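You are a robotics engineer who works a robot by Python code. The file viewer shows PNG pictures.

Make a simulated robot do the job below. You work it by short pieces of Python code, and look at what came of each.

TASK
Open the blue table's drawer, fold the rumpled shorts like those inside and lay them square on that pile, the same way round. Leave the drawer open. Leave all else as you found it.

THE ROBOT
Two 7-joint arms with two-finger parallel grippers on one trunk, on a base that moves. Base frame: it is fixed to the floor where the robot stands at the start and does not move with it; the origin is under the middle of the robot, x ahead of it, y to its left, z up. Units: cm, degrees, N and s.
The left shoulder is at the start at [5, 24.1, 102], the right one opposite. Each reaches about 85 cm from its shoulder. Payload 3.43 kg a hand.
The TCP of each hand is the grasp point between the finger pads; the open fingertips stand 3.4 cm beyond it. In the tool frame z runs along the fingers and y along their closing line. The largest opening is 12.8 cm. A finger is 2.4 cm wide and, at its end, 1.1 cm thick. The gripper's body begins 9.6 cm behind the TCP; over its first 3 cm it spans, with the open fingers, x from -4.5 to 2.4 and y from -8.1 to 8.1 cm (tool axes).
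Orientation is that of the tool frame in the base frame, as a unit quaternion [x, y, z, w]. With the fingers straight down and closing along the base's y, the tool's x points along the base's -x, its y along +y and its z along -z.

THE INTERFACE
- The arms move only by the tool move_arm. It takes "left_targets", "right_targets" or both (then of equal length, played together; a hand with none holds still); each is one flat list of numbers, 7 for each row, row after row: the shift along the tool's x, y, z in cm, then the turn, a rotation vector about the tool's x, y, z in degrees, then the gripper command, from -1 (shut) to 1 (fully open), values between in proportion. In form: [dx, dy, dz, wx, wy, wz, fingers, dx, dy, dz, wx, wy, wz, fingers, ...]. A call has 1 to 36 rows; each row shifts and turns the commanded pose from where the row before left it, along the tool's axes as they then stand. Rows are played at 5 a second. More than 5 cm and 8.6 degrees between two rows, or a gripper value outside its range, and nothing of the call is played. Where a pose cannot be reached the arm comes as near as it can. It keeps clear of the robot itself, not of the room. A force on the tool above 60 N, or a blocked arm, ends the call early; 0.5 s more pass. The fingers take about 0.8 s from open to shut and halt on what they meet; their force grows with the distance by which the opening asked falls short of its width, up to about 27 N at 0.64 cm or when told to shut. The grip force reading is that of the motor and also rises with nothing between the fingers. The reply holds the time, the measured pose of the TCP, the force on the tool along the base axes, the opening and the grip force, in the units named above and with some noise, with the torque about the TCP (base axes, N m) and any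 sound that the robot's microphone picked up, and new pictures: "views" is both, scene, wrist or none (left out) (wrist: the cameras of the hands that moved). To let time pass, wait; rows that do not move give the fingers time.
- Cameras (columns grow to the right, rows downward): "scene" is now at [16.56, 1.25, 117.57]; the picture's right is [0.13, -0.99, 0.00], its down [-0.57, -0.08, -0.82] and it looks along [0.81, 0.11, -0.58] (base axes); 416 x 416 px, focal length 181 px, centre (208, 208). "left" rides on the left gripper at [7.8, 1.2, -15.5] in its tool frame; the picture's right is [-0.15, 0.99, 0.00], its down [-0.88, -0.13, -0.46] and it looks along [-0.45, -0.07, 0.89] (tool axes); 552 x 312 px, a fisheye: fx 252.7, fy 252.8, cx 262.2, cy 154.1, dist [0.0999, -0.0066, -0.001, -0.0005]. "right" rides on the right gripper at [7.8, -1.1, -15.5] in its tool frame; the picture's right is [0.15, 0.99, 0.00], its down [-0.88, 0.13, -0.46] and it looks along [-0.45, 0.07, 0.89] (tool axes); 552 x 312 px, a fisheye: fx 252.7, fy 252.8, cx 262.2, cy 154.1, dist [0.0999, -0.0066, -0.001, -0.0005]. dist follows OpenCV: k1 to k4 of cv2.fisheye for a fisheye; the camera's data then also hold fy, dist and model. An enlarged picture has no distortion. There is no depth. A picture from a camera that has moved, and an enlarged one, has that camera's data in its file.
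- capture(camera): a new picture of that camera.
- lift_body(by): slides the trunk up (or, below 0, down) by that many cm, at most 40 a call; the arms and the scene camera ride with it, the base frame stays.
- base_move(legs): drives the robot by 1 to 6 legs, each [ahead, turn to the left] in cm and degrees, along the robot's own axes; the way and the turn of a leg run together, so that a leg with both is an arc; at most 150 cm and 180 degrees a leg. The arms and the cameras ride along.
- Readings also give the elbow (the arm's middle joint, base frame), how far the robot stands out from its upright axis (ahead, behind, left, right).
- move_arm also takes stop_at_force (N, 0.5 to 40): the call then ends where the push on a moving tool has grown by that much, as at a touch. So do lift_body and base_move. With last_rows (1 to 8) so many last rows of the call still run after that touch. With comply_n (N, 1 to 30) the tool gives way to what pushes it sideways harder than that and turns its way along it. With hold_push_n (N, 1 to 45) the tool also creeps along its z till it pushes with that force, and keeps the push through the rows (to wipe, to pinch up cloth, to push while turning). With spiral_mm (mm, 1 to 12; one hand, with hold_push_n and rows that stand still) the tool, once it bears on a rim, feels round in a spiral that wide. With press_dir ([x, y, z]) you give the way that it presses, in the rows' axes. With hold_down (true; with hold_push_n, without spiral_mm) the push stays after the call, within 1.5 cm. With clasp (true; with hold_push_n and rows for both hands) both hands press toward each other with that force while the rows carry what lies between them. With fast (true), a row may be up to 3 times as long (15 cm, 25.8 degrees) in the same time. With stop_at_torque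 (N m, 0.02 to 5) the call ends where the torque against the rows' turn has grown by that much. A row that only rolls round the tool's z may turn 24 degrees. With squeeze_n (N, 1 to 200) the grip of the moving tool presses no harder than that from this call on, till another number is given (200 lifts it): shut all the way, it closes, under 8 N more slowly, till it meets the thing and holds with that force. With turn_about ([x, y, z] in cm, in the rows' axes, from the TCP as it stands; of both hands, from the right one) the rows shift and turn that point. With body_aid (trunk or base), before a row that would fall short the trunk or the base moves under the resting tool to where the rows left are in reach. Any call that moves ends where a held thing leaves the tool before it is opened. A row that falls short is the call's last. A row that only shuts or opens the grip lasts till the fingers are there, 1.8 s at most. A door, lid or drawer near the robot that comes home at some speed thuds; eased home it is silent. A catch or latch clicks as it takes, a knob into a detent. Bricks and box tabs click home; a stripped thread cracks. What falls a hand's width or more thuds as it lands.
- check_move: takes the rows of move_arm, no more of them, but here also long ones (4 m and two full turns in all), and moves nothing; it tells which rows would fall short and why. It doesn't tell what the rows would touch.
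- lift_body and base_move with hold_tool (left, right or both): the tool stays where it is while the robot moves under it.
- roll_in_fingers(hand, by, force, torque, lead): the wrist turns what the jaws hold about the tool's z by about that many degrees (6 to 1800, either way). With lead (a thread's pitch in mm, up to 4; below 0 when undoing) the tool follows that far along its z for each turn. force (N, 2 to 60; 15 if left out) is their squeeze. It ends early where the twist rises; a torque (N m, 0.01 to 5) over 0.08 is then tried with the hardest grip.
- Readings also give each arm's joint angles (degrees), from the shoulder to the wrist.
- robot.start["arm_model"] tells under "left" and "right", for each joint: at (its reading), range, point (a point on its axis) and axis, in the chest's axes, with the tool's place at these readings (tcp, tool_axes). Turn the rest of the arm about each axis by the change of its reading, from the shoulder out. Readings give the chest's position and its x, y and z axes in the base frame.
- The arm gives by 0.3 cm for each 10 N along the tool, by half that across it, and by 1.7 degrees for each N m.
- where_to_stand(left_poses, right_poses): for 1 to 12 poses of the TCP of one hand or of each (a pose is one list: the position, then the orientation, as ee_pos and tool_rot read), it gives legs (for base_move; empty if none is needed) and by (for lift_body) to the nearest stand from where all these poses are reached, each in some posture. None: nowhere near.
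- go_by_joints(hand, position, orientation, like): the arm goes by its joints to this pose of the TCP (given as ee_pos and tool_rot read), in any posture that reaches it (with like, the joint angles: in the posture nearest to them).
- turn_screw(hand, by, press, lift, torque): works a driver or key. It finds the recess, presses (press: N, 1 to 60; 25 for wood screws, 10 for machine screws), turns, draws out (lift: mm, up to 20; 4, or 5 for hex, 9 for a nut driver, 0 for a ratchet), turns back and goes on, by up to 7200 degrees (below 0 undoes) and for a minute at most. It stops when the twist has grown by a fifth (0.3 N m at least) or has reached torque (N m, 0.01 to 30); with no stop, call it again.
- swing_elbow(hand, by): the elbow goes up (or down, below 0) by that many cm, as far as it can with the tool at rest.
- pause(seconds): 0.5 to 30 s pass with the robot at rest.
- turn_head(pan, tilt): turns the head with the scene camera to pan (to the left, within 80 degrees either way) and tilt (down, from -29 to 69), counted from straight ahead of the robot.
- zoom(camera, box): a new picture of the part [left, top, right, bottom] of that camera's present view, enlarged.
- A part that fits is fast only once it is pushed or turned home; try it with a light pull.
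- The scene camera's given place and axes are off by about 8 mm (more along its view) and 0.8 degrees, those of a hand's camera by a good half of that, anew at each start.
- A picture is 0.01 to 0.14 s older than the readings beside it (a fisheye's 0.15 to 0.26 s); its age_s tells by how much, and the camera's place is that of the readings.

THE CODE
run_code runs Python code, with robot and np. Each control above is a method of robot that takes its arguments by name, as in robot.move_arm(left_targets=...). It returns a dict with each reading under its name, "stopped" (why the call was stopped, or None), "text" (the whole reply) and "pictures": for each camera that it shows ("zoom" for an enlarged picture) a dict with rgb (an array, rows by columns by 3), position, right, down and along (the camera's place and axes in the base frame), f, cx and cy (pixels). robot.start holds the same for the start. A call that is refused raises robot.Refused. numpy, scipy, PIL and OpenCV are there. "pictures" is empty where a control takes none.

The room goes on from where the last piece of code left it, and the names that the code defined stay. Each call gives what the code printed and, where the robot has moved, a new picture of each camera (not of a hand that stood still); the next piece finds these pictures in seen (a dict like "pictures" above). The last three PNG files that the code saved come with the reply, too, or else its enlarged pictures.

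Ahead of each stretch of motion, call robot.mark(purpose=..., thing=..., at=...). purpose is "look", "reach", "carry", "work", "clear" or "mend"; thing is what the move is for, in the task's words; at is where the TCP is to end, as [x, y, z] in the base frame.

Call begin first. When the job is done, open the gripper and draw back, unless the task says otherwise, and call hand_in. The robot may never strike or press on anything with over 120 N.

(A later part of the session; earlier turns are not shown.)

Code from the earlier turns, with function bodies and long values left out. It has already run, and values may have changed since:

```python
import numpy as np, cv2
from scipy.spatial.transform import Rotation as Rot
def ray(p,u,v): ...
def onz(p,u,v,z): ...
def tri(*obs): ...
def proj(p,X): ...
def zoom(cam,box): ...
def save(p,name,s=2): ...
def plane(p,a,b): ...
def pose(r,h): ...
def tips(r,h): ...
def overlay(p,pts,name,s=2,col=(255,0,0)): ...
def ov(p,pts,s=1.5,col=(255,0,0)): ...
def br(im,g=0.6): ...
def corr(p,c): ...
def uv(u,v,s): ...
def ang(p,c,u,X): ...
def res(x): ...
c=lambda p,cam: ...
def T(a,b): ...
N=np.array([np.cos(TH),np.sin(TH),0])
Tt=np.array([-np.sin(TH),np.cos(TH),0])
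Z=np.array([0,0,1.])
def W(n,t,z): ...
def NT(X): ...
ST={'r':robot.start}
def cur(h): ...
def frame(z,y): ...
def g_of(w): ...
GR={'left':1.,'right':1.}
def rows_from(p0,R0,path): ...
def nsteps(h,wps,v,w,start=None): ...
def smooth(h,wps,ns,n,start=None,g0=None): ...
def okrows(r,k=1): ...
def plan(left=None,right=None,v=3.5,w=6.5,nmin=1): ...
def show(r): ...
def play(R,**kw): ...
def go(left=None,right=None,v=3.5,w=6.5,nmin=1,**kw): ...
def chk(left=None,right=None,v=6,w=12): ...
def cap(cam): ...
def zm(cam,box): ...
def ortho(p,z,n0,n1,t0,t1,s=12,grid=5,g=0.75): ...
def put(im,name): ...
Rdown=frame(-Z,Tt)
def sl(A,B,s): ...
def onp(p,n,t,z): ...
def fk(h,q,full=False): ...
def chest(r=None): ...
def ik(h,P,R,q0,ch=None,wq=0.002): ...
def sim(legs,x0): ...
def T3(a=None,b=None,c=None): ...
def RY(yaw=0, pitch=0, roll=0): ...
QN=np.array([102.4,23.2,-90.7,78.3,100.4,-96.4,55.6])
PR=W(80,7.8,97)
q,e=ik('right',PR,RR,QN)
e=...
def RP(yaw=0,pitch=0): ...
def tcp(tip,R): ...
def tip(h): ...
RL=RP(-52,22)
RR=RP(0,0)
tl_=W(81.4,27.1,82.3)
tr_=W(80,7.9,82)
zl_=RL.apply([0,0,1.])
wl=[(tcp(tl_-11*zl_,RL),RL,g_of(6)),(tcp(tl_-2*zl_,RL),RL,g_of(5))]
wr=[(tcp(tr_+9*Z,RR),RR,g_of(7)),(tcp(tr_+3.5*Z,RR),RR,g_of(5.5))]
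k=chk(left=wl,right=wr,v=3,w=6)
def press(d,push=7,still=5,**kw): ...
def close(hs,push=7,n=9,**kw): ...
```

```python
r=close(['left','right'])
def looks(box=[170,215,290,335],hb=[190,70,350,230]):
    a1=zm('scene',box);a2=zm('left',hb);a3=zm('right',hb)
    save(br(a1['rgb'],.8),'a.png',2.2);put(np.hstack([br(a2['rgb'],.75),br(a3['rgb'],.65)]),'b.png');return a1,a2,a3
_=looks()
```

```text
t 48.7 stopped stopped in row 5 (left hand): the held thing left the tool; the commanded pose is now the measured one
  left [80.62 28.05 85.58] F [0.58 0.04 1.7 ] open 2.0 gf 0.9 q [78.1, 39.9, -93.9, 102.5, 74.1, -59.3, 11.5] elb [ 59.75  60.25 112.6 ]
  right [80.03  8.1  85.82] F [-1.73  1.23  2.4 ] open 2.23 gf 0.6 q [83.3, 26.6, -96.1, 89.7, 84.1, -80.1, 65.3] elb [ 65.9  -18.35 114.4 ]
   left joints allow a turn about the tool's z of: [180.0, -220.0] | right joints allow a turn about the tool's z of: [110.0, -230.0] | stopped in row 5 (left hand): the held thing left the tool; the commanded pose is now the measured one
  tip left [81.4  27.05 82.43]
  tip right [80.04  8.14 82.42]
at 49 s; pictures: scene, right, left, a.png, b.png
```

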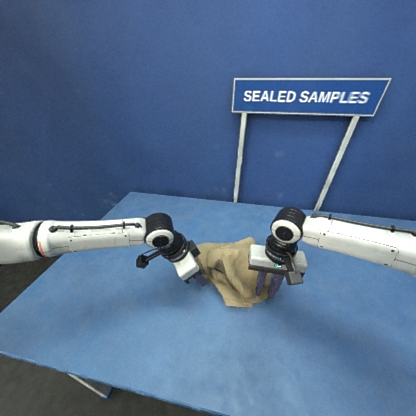

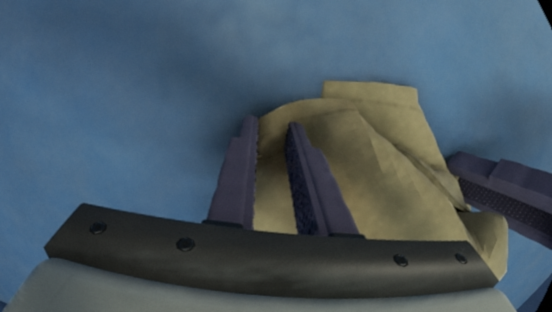

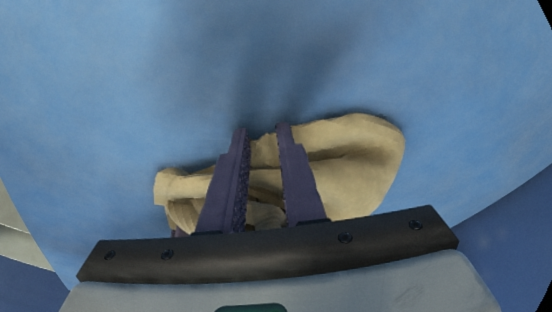

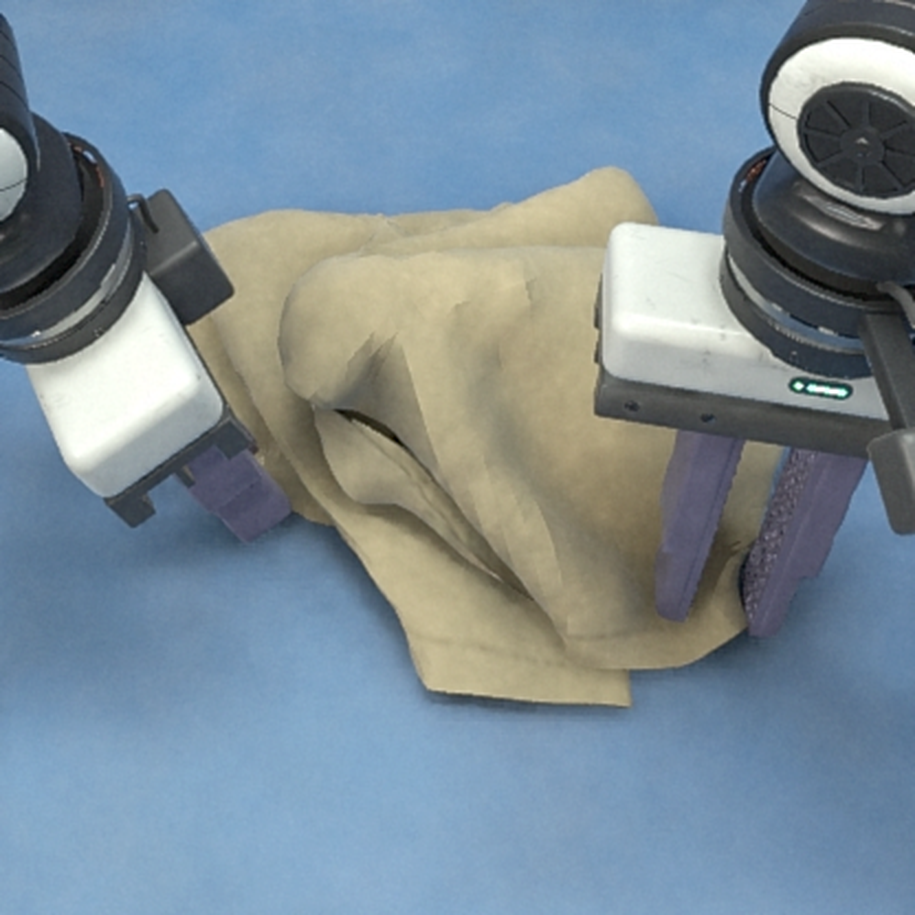

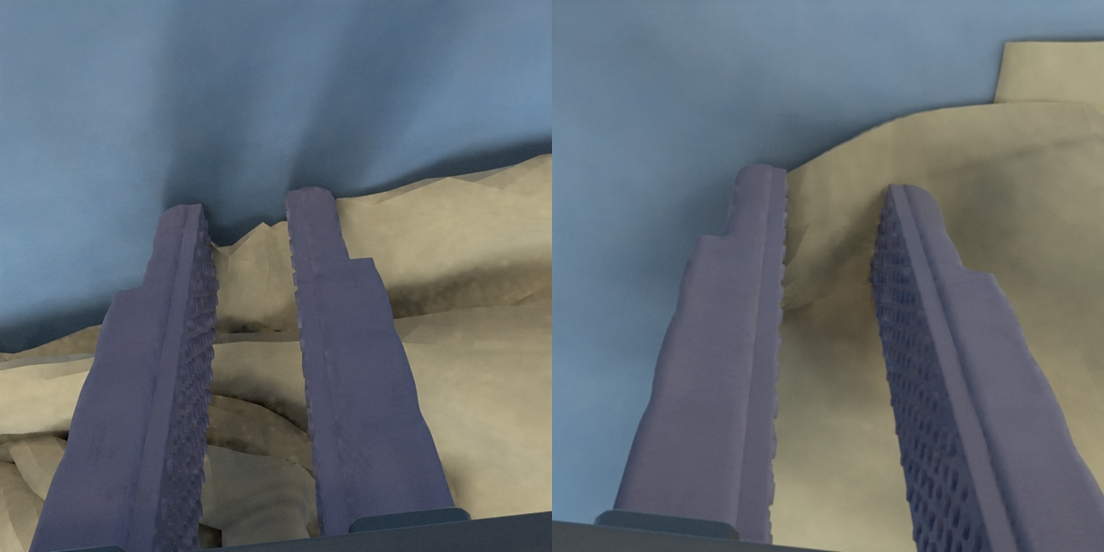

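```python
def syncg():
    for h in('left','right'): GR[h]=g_of(ST['r'][h+'_opening'])
syncg()
R={h+'_targets':sum([[0,0,0,0,0,0,float(g)] for g in [GR[h]]*2+list(np.linspace(GR[h],-1,5)[1:])+[-1,-1]],[]) for h in('left','right')}
r=play(R,hold_push_n=7)
print(NT(tip('left')),NT(tip('right')))
_=looks()
```

```text
t 57.2 stopped None
  left [80.59 27.99 85.58] F [-1.5   2.12  7.5 ] open 0.45 gf 7.3 q [77.9, 39.6, -93.6, 102.2, 74.1, -59.6, 11.4] elb [ 59.79  60.12 112.5 ]
  right [80.04  8.2  85.98] F [-0.34  1.75  6.4 ] open 0.38 gf 26.7 q [83.2, 26.5, -95.9, 89.5, 84.0, -80.4, 65.3] elb [ 65.94 -18.26 114.4 ]
   left joints allow a turn about the tool's z of: [180.0, -220.0] | right joints allow a turn about the tool's z of: [110.0, -230.0]
[81.37 26.99 82.42] [80.06  8.24 82.58]
at 58 s; pictures: scene, right, left, a.png, b.png
```

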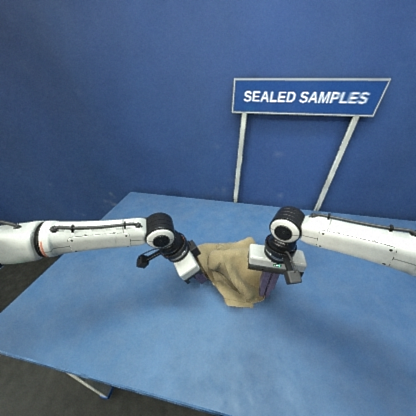

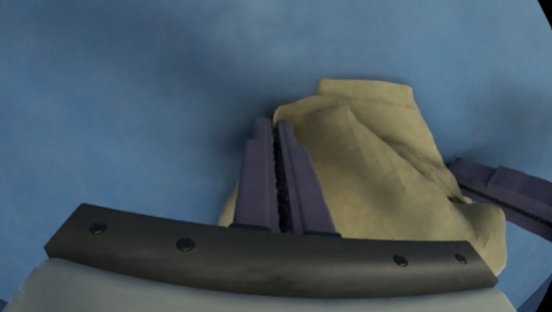

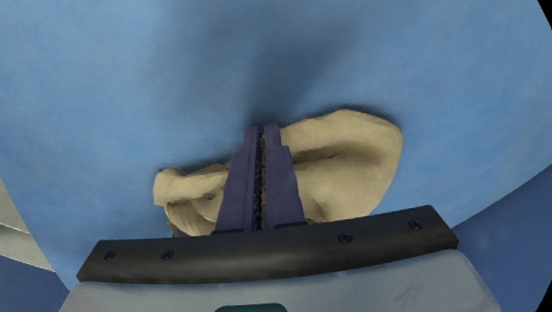

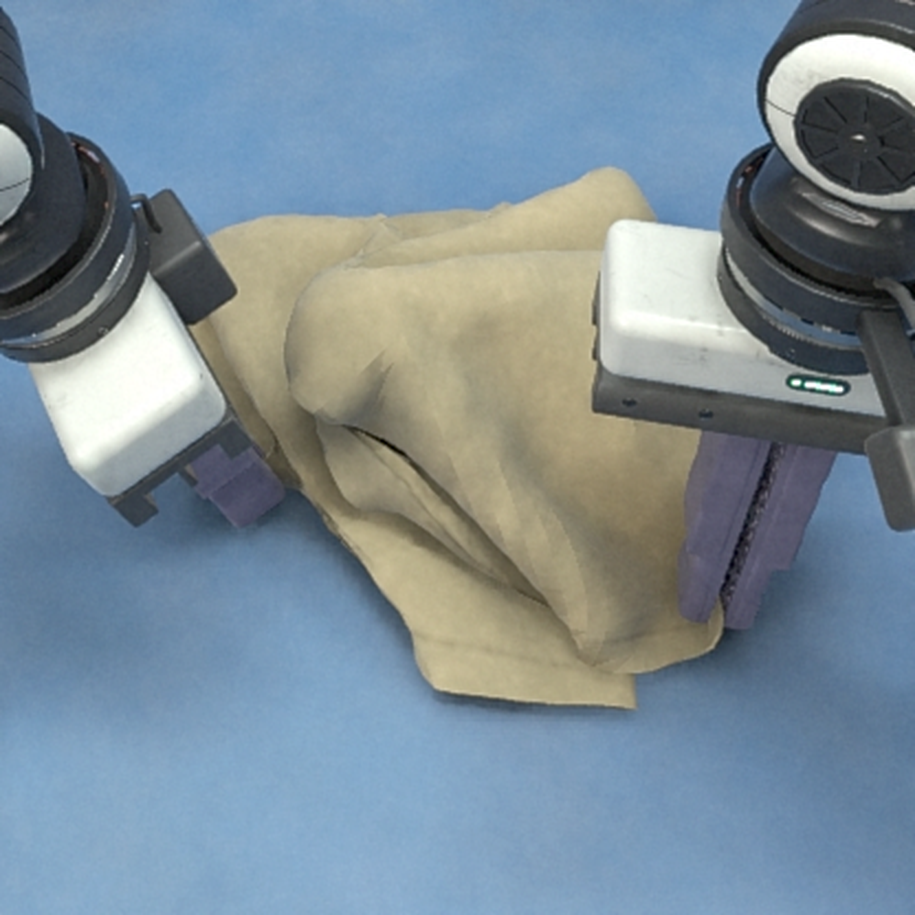

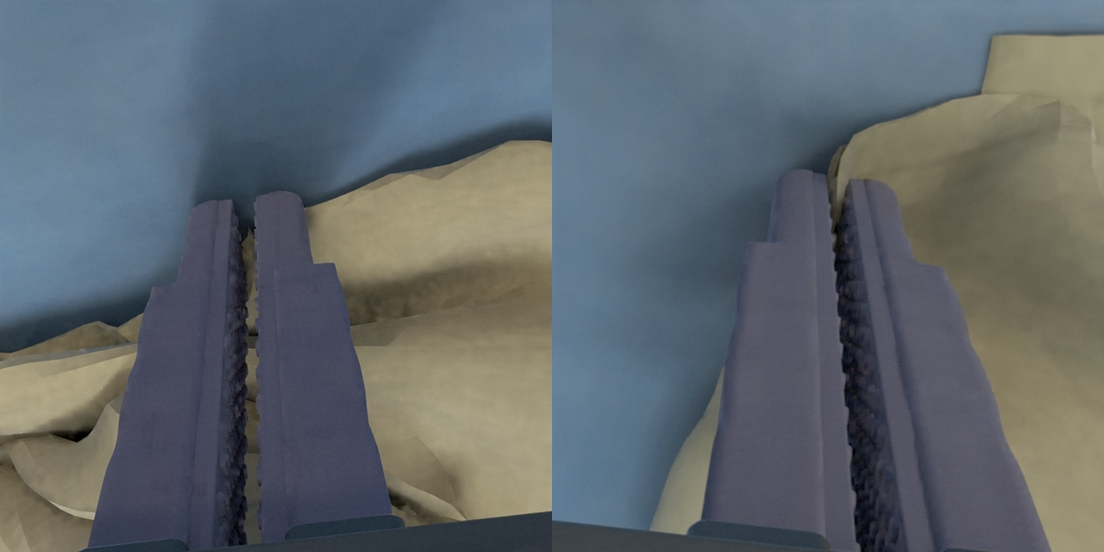

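```python
robot.mark(purpose='work',thing='rumpled shorts',at=list(W(80,32,115)))
RL2=RP(-40,35);RR2=RP(10,30)
wl=[(tcp(tip('left')+W(-.5,1,4),RL),RL,-1),(tcp(W(82,32,112),RL2),RL2,-1)]
wr=[(tcp(tip('right')+W(0,-.5,4),RR),RR,-1),(tcp(W(82,1,112),RR2),RR2,-1)]
r=go(left=wl,right=wr,v=2.2)
a1=zm('scene',[110,110,370,370]);save(br(a1['rgb'],.8),'a.png',2.5)
```

```text
t 60.9 stopped None
  left [ 80.58  33.3  114.37] F [ 1.47 -0.64 -1.  ] open 0.35 gf 3.9 q [101.5, 53.0, -74.0, 111.1, 94.6, -77.3, 19.3] elb [ 54.75  65.41 122.6 ]
  right [ 80.46   0.63 114.5 ] F [ 0.06  1.43 -0.9 ] open 0.35 gf 27.3 q [109.3, 47.8, -79.5, 114.2, 86.8, -91.9, 58.3] elb [ 58.68 -28.02 125.7 ]
   left joints allow a turn about the tool's z of: [190.0, -150.0] | right joints allow a turn about the tool's z of: [110.0, -230.0]
at 61 s; pictures: scene, right, left, a.png
```

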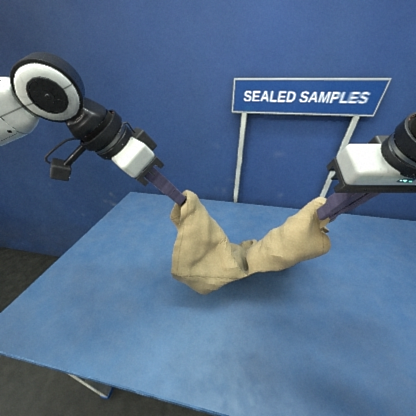

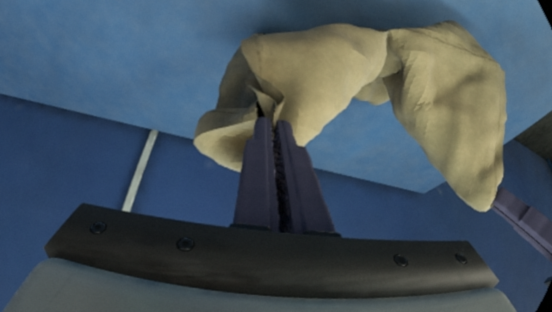

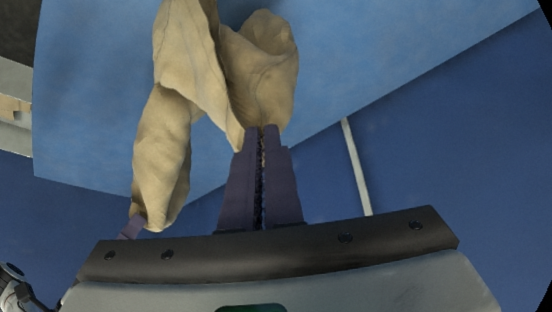

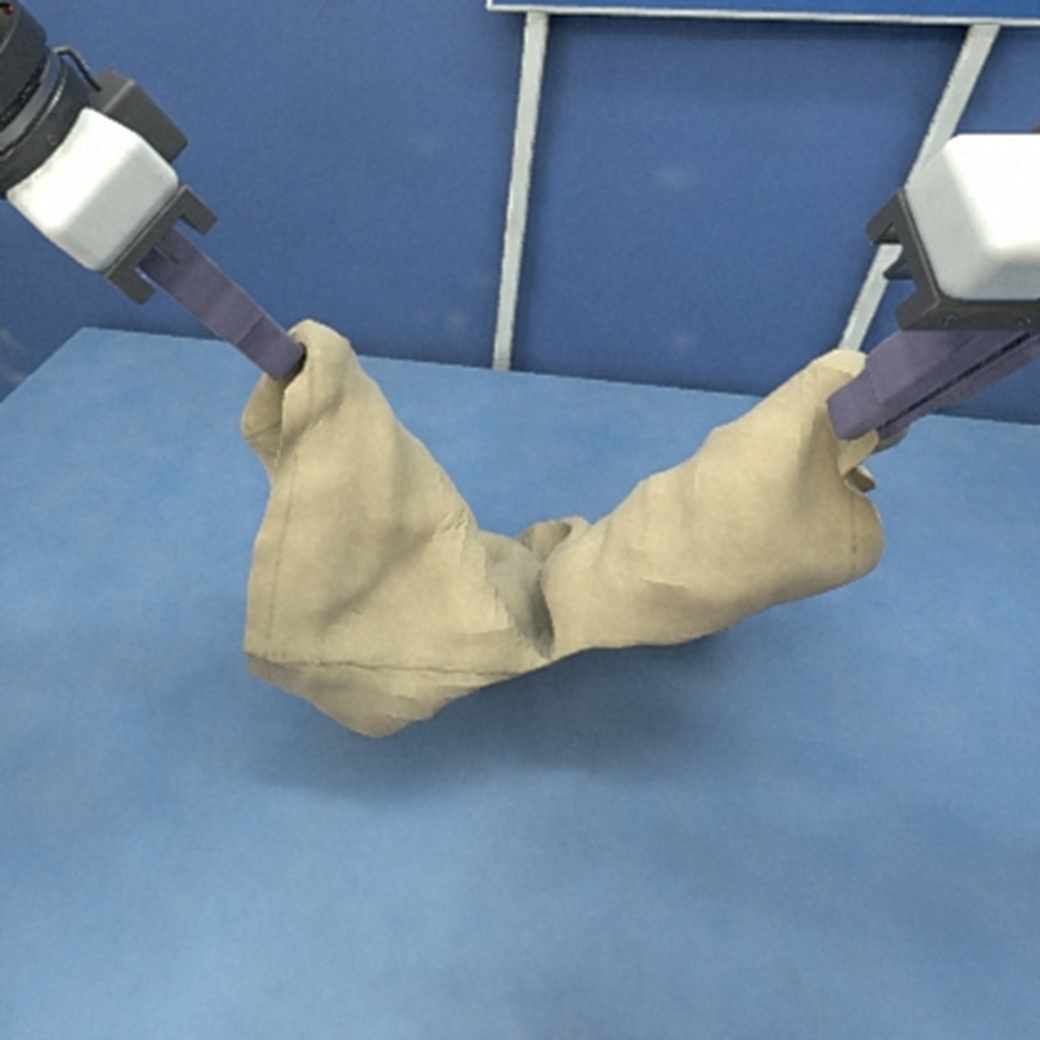

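```python
a2=zm('left',[100,0,330,240]);a3=zm('right',[180,0,520,230])
save(br(a2['rgb'],.75),'b.png',2);save(br(a3['rgb'],.65),'c.png',2)
a4=zm('scene',[165,180,265,300]);save(br(a4['rgb'],.8),'a.png',2.5)
```

```text
at 62 s; pictures: b.png, c.png, a.png
```

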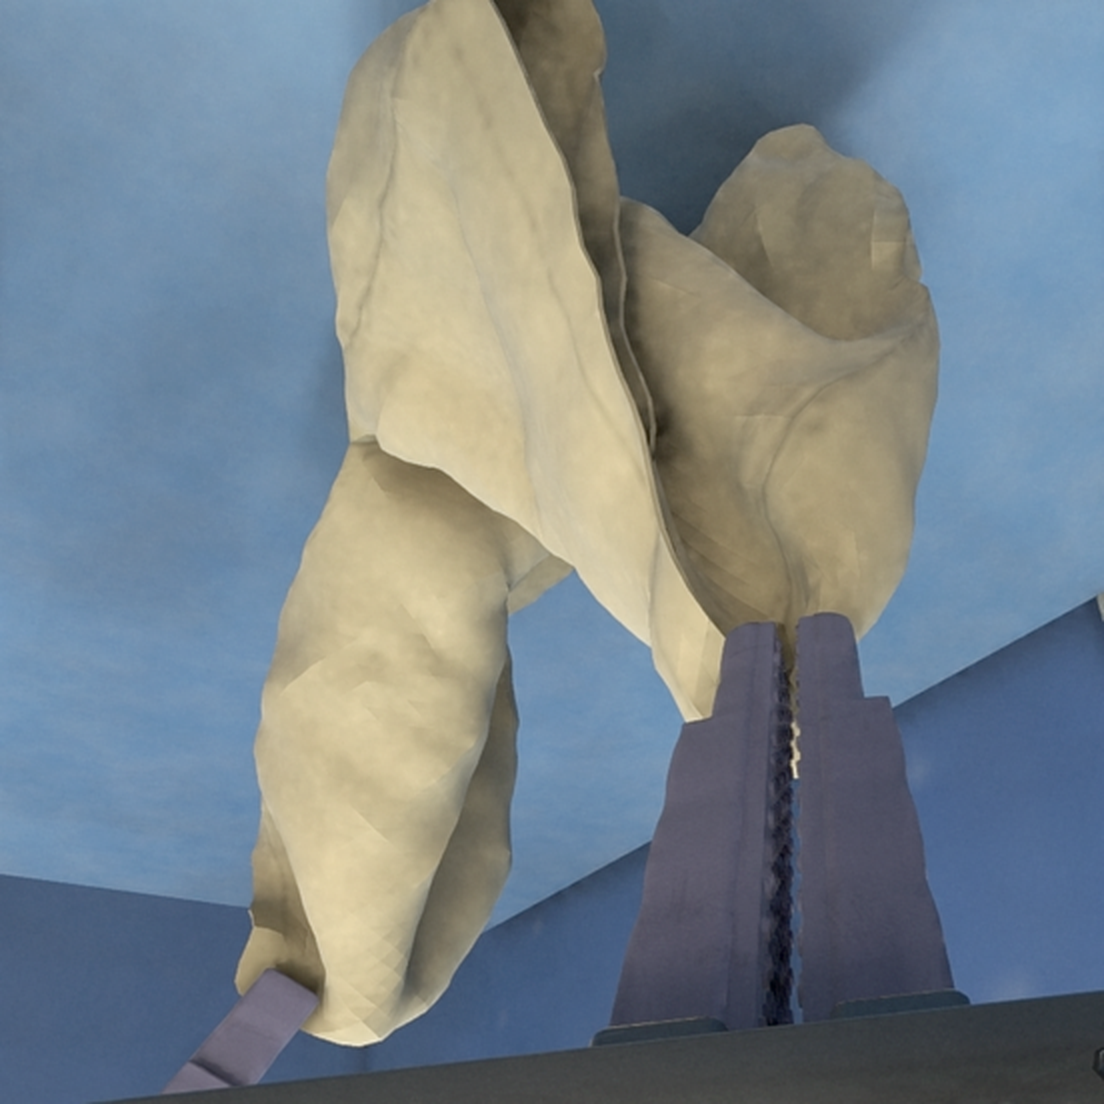

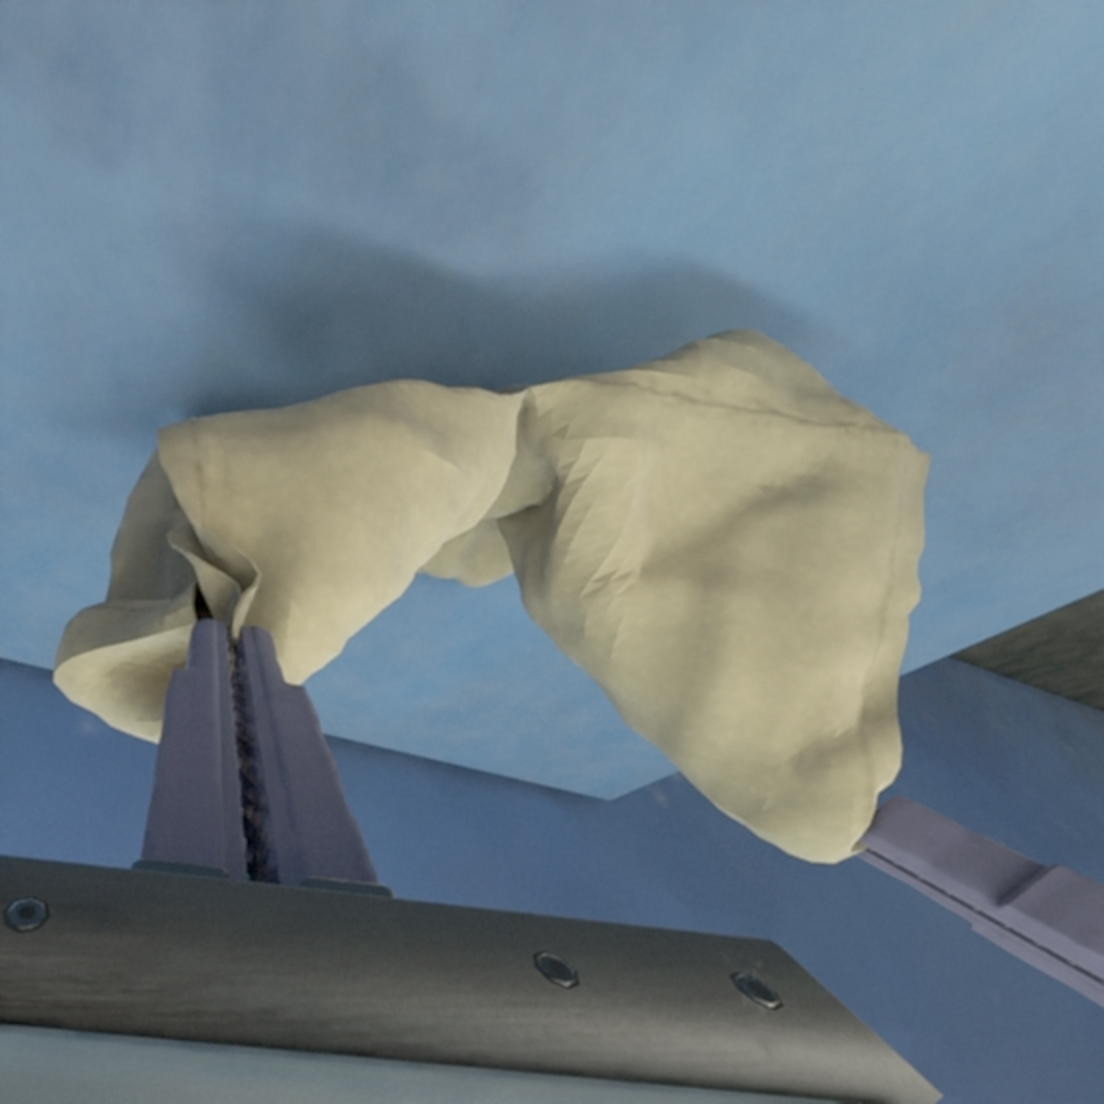

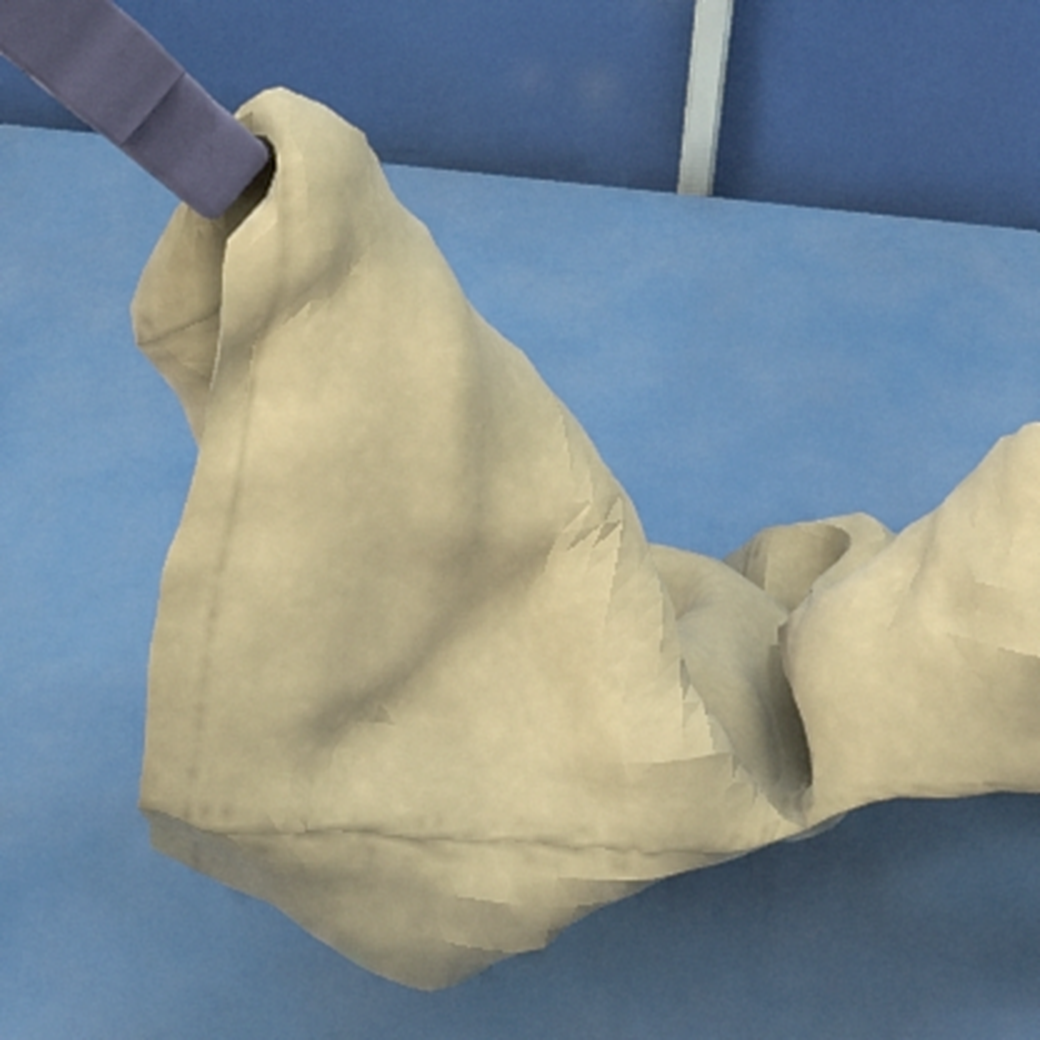

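```python
RL3=RP(-30,60);RR3=RP(15,55)
robot.mark(purpose='work',thing='rumpled shorts',at=list(tcp(W(86,37,134),RL3)))
wl=[(tcp(W(86,37,134),RL3),RL3,-1)];wr=[(tcp(W(86,-4,134),RR3),RR3,-1)]
k=chk(left=wl,right=wr)
r=go(left=wl,right=wr,v=2.2)
a1=zm('scene',[90,40,400,350]);save(br(a1['rgb'],.8),'a.png',2.5)
```

```text
5 every row is in reach
t 65.1 stopped None
  left [ 83.53  38.54 135.71] F [-0.26  0.36 -2.  ] open 0.35 gf 3.8 q [115.3, 54.6, -64.3, 98.4, 94.4, -75.6, 20.2] elb [ 52.21  65.93 127.  ]
  right [ 83.33  -4.84 135.86] F [ 1.27  1.6  -1.  ] open 0.35 gf 27.2 q [122.5, 52.7, -68.2, 101.4, 85.3, -88.6, 38.4] elb [ 54.59 -30.08 129.5 ]
   left joints allow a turn about the tool's z of: [190.0, -150.0] | right joints allow a turn about the tool's z of: [130.0, -210.0]
at 65 s; pictures: scene, right, left, a.png
```

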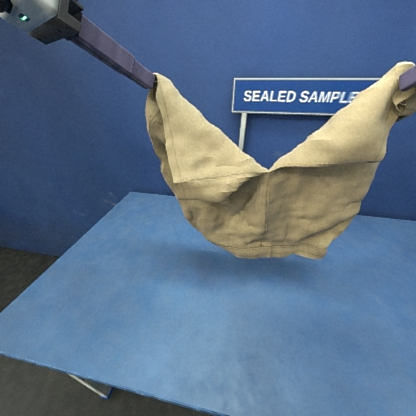

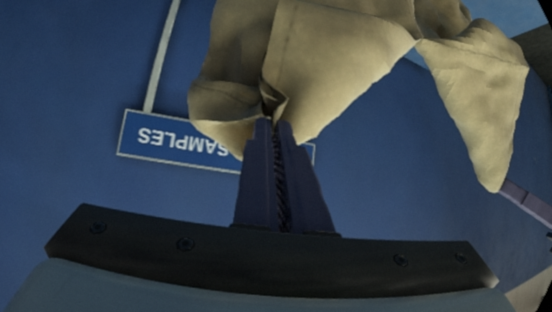

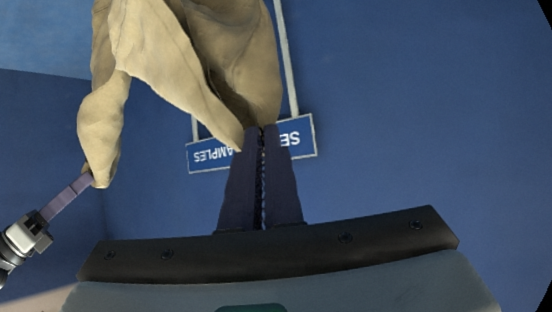

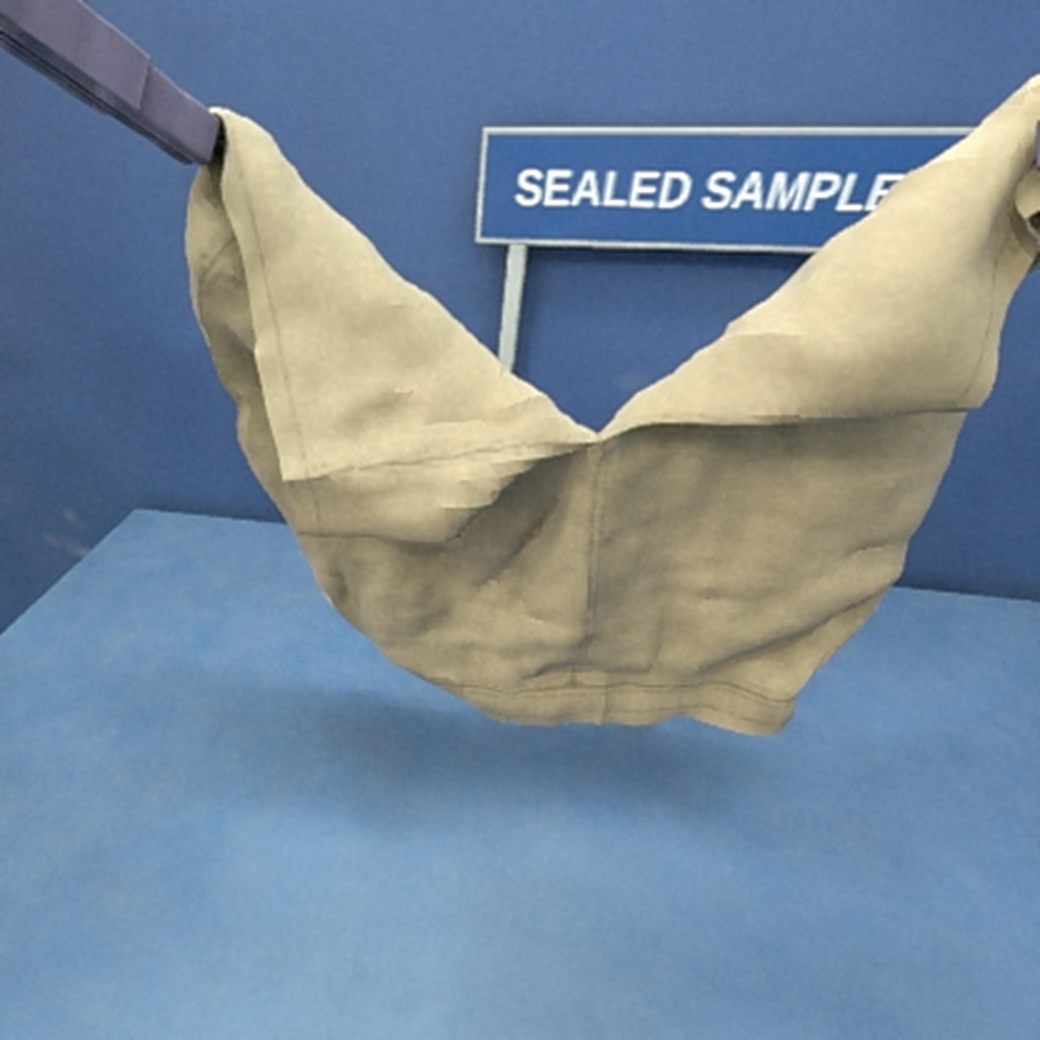

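```python
H1=zm('scene',[140,40,416,300]);put(br(cv2.resize(H1['rgb'],None,fx=2.5,fy=2.5,interpolation=cv2.INTER_CUBIC),.7),'a.png')
H2=zm('left',[60,0,330,60]);H3=zm('right',[170,0,540,60])
save(br(H2['rgb'],.65),'b.png',2);save(br(H3['rgb'],.6),'c.png',2)
try:
    H4=zm('left',[60,-150,330,100]);print('beyond ok')
except robot.Refused as e: print(e)
```

```text
-150 is not a number from 0 to 312
at 69 s; pictures: a.png, b.png, c.png
```

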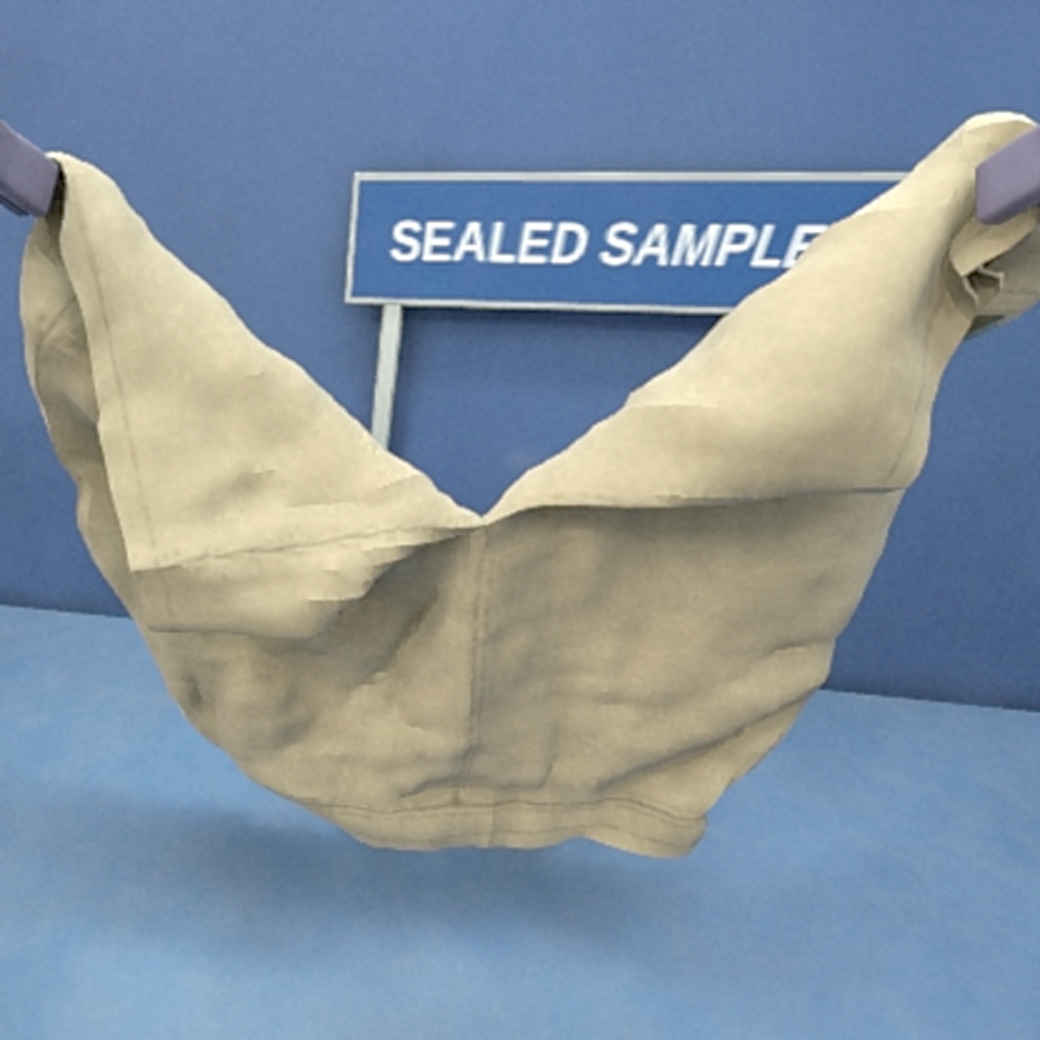

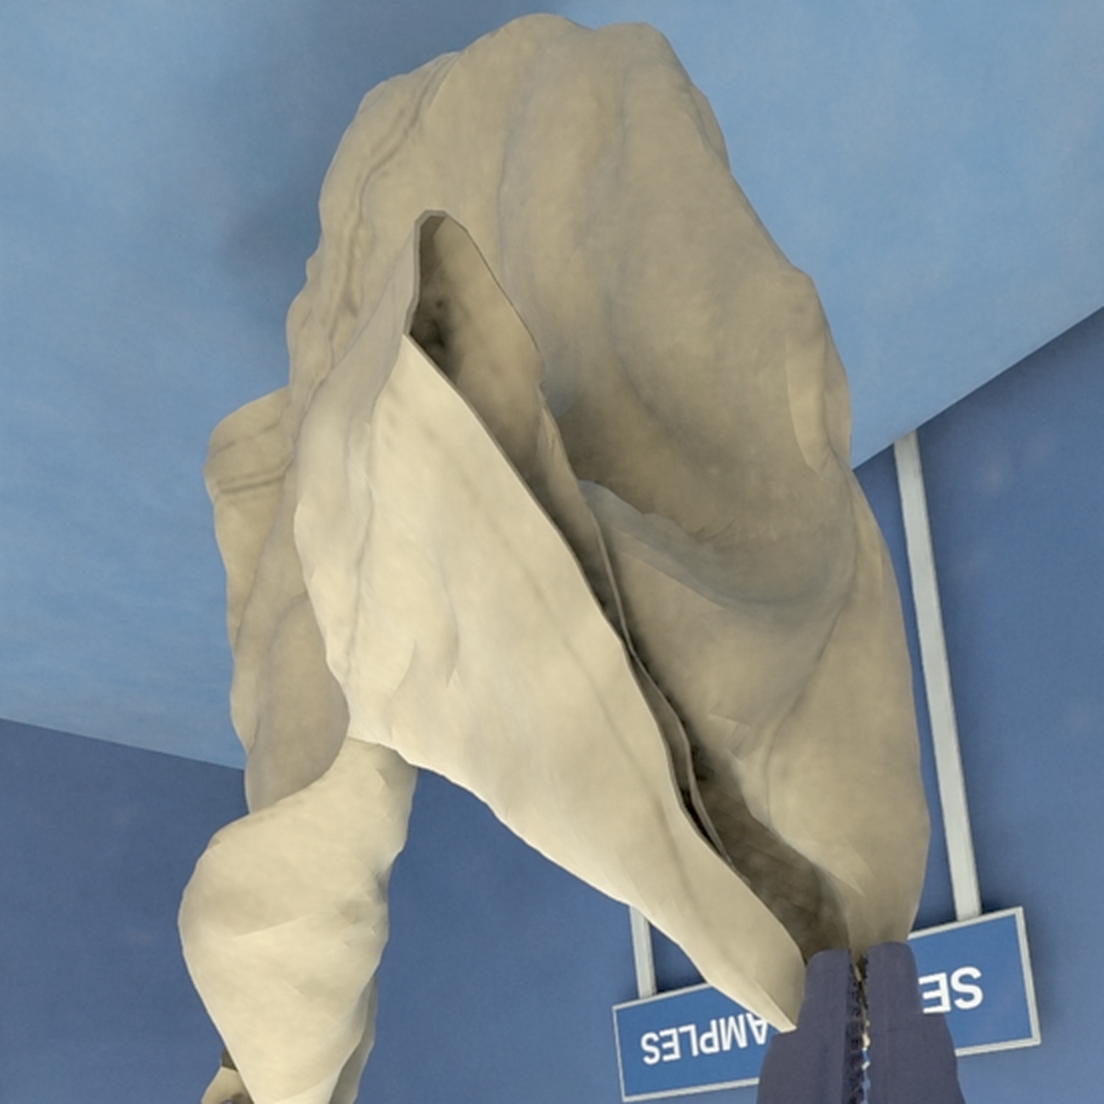

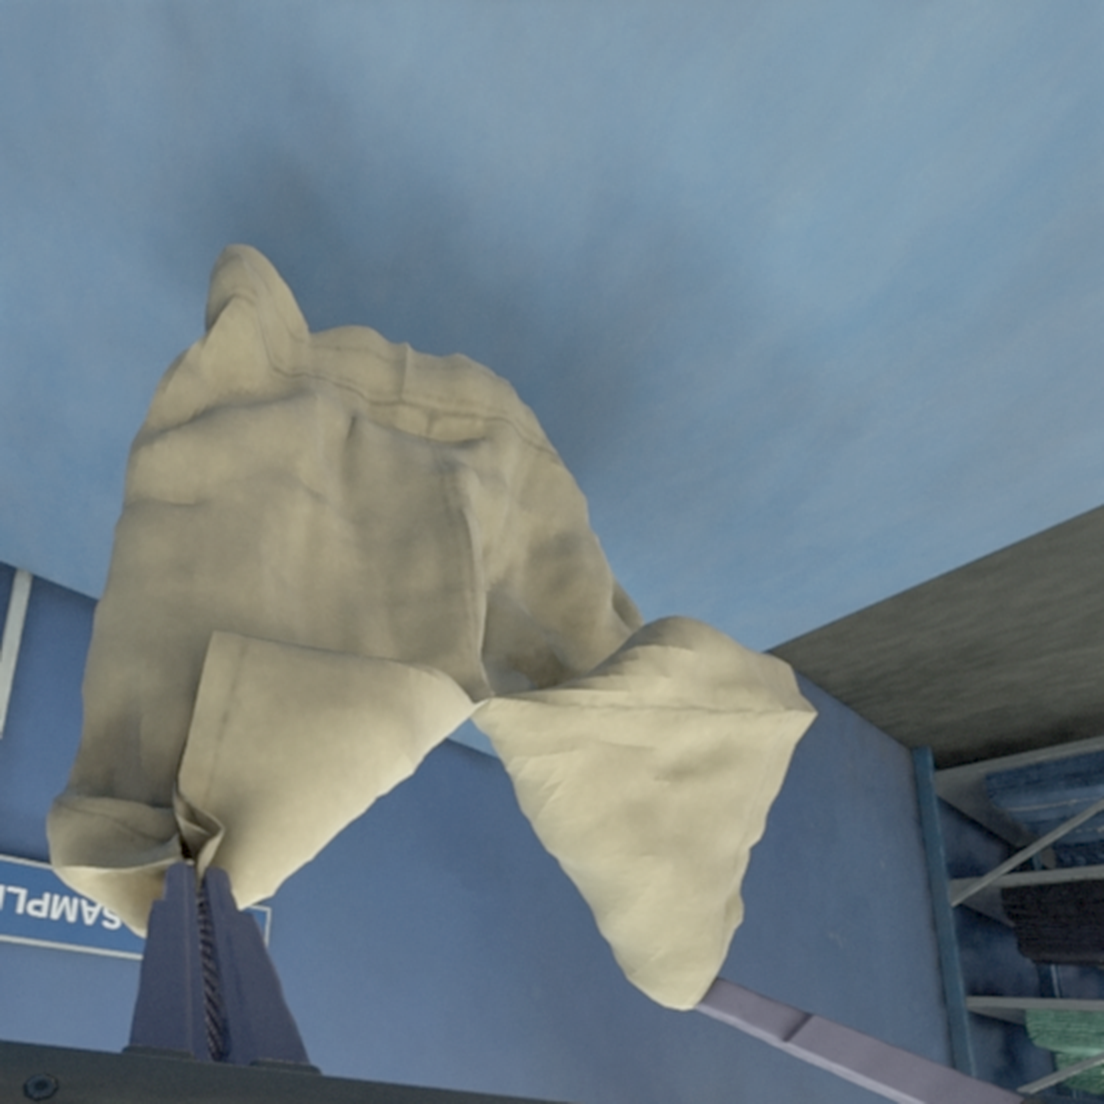

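```python
def TT(*o):
    X,e=tri(*[(p,*uv(u,v,s)) for p,u,v,s in o]);return NT(X),e
print('crotch',TT((H1,482,521,2.5),(H3,490,699,2)))
print('waist c',TT((H1,493,847,2.5),(H3,407,344,2)))
print('band c',TT((H1,459,800,2.5),(H3,430,415,2)))
print('waist R',TT((H1,692,853,2.5),(H3,237,246,2),(H2,212,428,2)))
print('inner L',TT((H1,131,570,2.5),(H3,815,712,2),(H2,408,336,2)))
print('inner R',TT((H1,905,489,2.5),(H3,213,632,2)))
print(NT(tip('left')),NT(tip('right')))
```

```text
crotch (array([ 85.45,  13.36, 118.82]), [0.06, 0.06])
waist c (array([87.37,  7.5 , 91.36]), [0.58, 0.58])
band c (array([88.1 , 10.57, 94.97]), [0.32, 0.32])
waist R (array([87.76, -5.95, 92.83]), [1.07, 0.7, 0.57])
inner L (array([ 78.76,  31.5 , 117.57]), [0.21, 0.13, 0.11])
inner R (array([ 84.49,  -5.24, 122.48]), [0.2, 0.2])
[ 86.08  37.07 134.  ] [ 86.04  -4.12 133.92]
at 69 s; pictures: none, as the robot has not moved
```

```python
def mk(lst): return [(tcp(W(*p),R),R,g) for p,R,g in lst]
wl=mk([((68,42,130),RP(-30,50),-1),((71,42,122),RP(-30,45),-1),((80,42,112),RP(-25,45),-1),((105,42,87),RP(-15,50),-1)])
wr=mk([((68,0,130),RP(15,50),-1),((71,0,122),RP(15,45),-1),((80,0,112),RP(15,45),-1),((105,0,87),RP(10,50),-1)])
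k=chk(left=wl,right=wr,v=3,w=6)
```

```text
27 every row is in reach
at 70 s; pictures: scene
```

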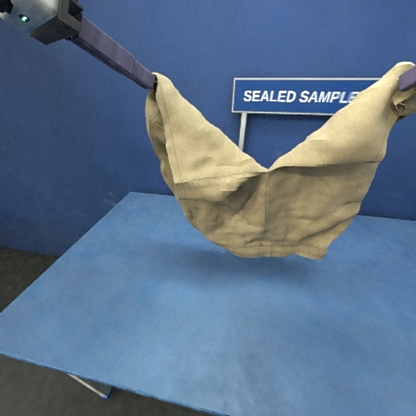

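```python
robot.mark(purpose='work',thing='rumpled shorts',at=list(wl[-1][0]))
r=go(left=wl,right=wr,v=2.6)
a1=zm('scene',[110,170,350,410]);save(br(a1['rgb'],.8),'a.png',2.5)
put(ortho(a1,83,54,112,-16,52,15),'b.png')
```

```text
t 76.1 stopped None
  left [102.59  42.57  89.29] F [-1.06  1.    0.5 ] open 0.35 gf 3.8 q [74.0, 40.8, -88.9, 72.7, 56.4, -30.8, 31.9] elb [ 59.04  60.62 111.2 ]
  right [102.2   -0.31  89.15] F [-0.93  1.26  2.  ] open 0.35 gf 27.2 q [76.3, 36.8, -93.5, 79.9, 38.3, -41.2, 59.7] elb [ 62.94 -23.24 111.6 ]
   left joints allow a turn about the tool's z of: [270.0, -210.0] | right joints allow a turn about the tool's z of: [190.0, -280.0]
at 76 s; pictures: scene, right, left, a.png, b.png
```

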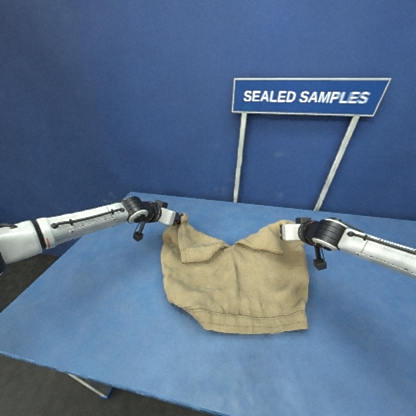

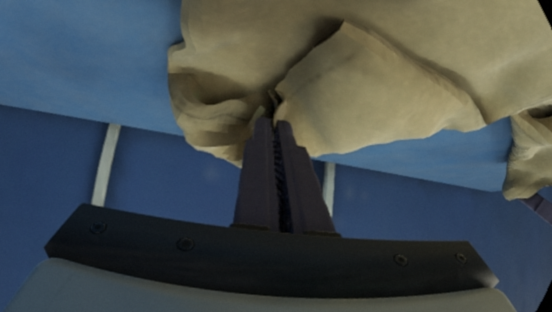

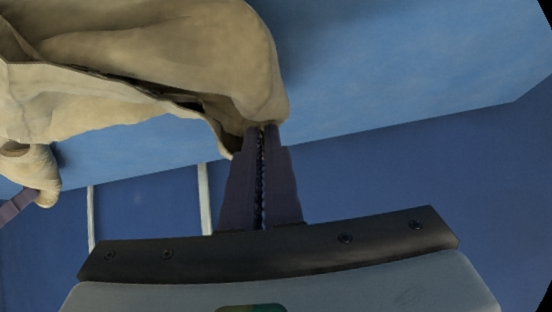

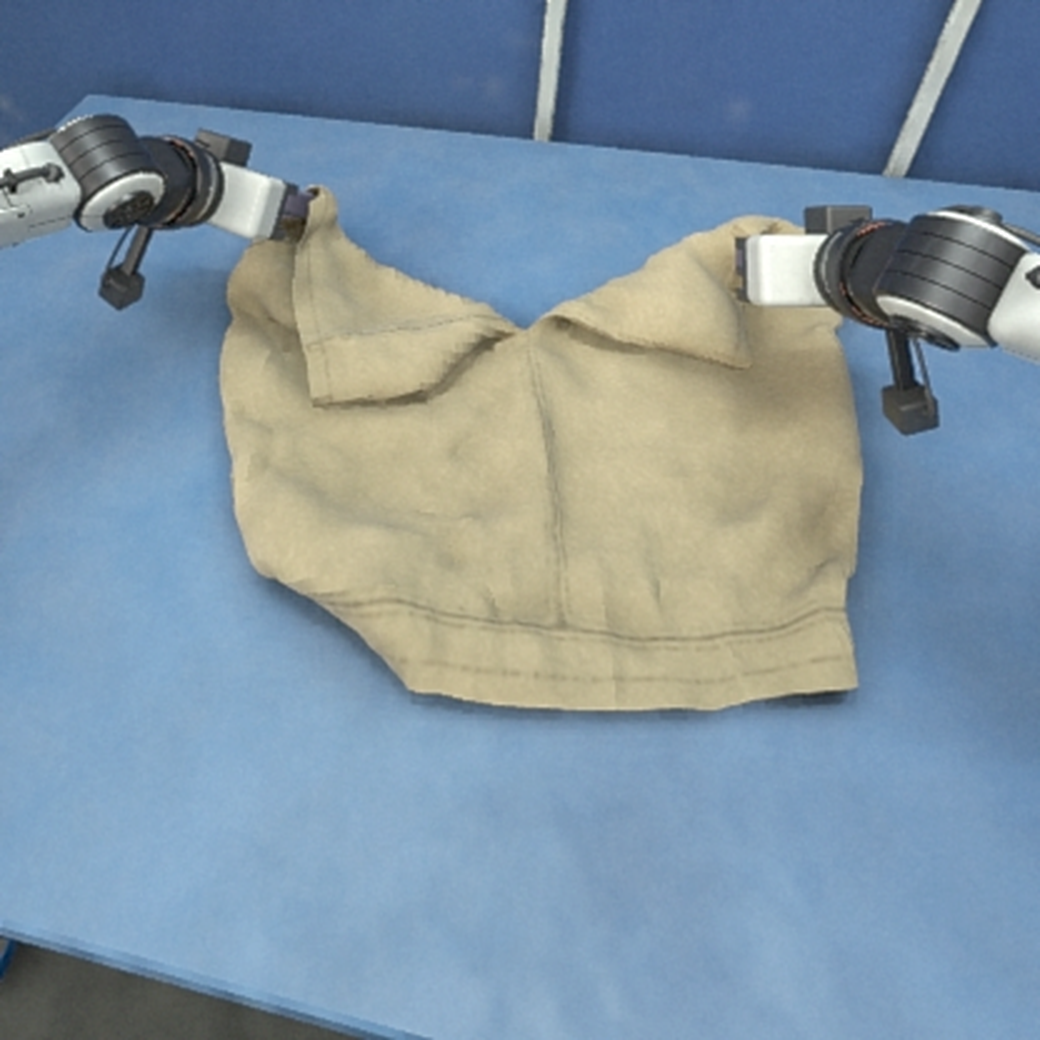

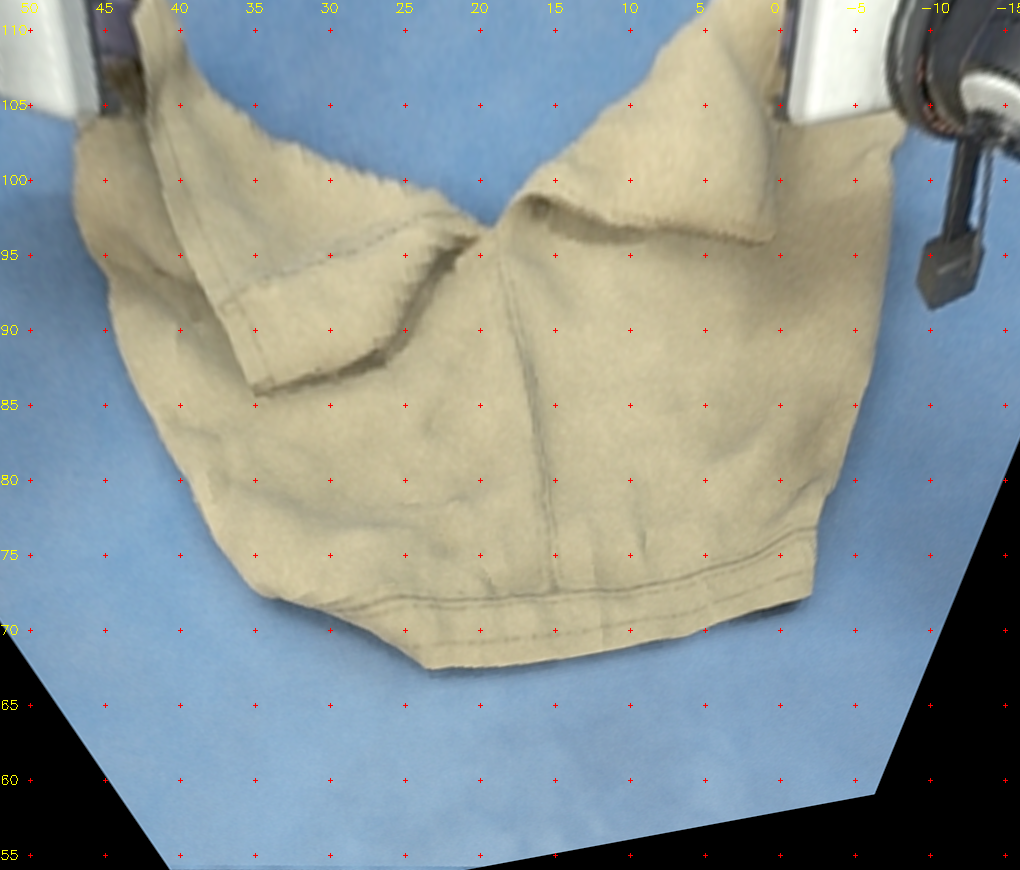

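```python
wl=mk([((114,41,87),RP(-8,58),-1)]);wr=mk([((112,-2,87),RP(5,58),-1)])
k=chk(left=wl,right=wr,v=2,w=4)
if 'every row' in k['text']:
    r=go(left=wl,right=wr,v=1.5)
    a1=zm('scene',[120,170,330,380]);save(br(a1['rgb'],.8),'a.png',2.5)
    put(ortho(a1,83,58,116,-16,52,15),'b.png')
```

```text
6 every row is in reach
t 77.8 stopped None
  left [111.14  41.34  88.74] F [-1.5   1.67 -0.6 ] open 0.35 gf 3.2 q [71.7, 22.6, -85.3, 43.3, 52.9, -21.1, 31.9] elb [ 63.41  52.07 108.9 ]
  right [109.1   -2.28  88.77] F [0.03 2.46 2.1 ] open 0.35 gf 27.0 q [72.7, 28.2, -90.9, 60.5, 27.7, -32.4, 65.8] elb [ 64.5 -19.1 109.6]
   left joints allow a turn about the tool's z of: [300.0, -230.0] | right joints allow a turn about the tool's z of: [190.0, -290.0]
at 78 s; pictures: scene, right, left, a.png, b.png
```

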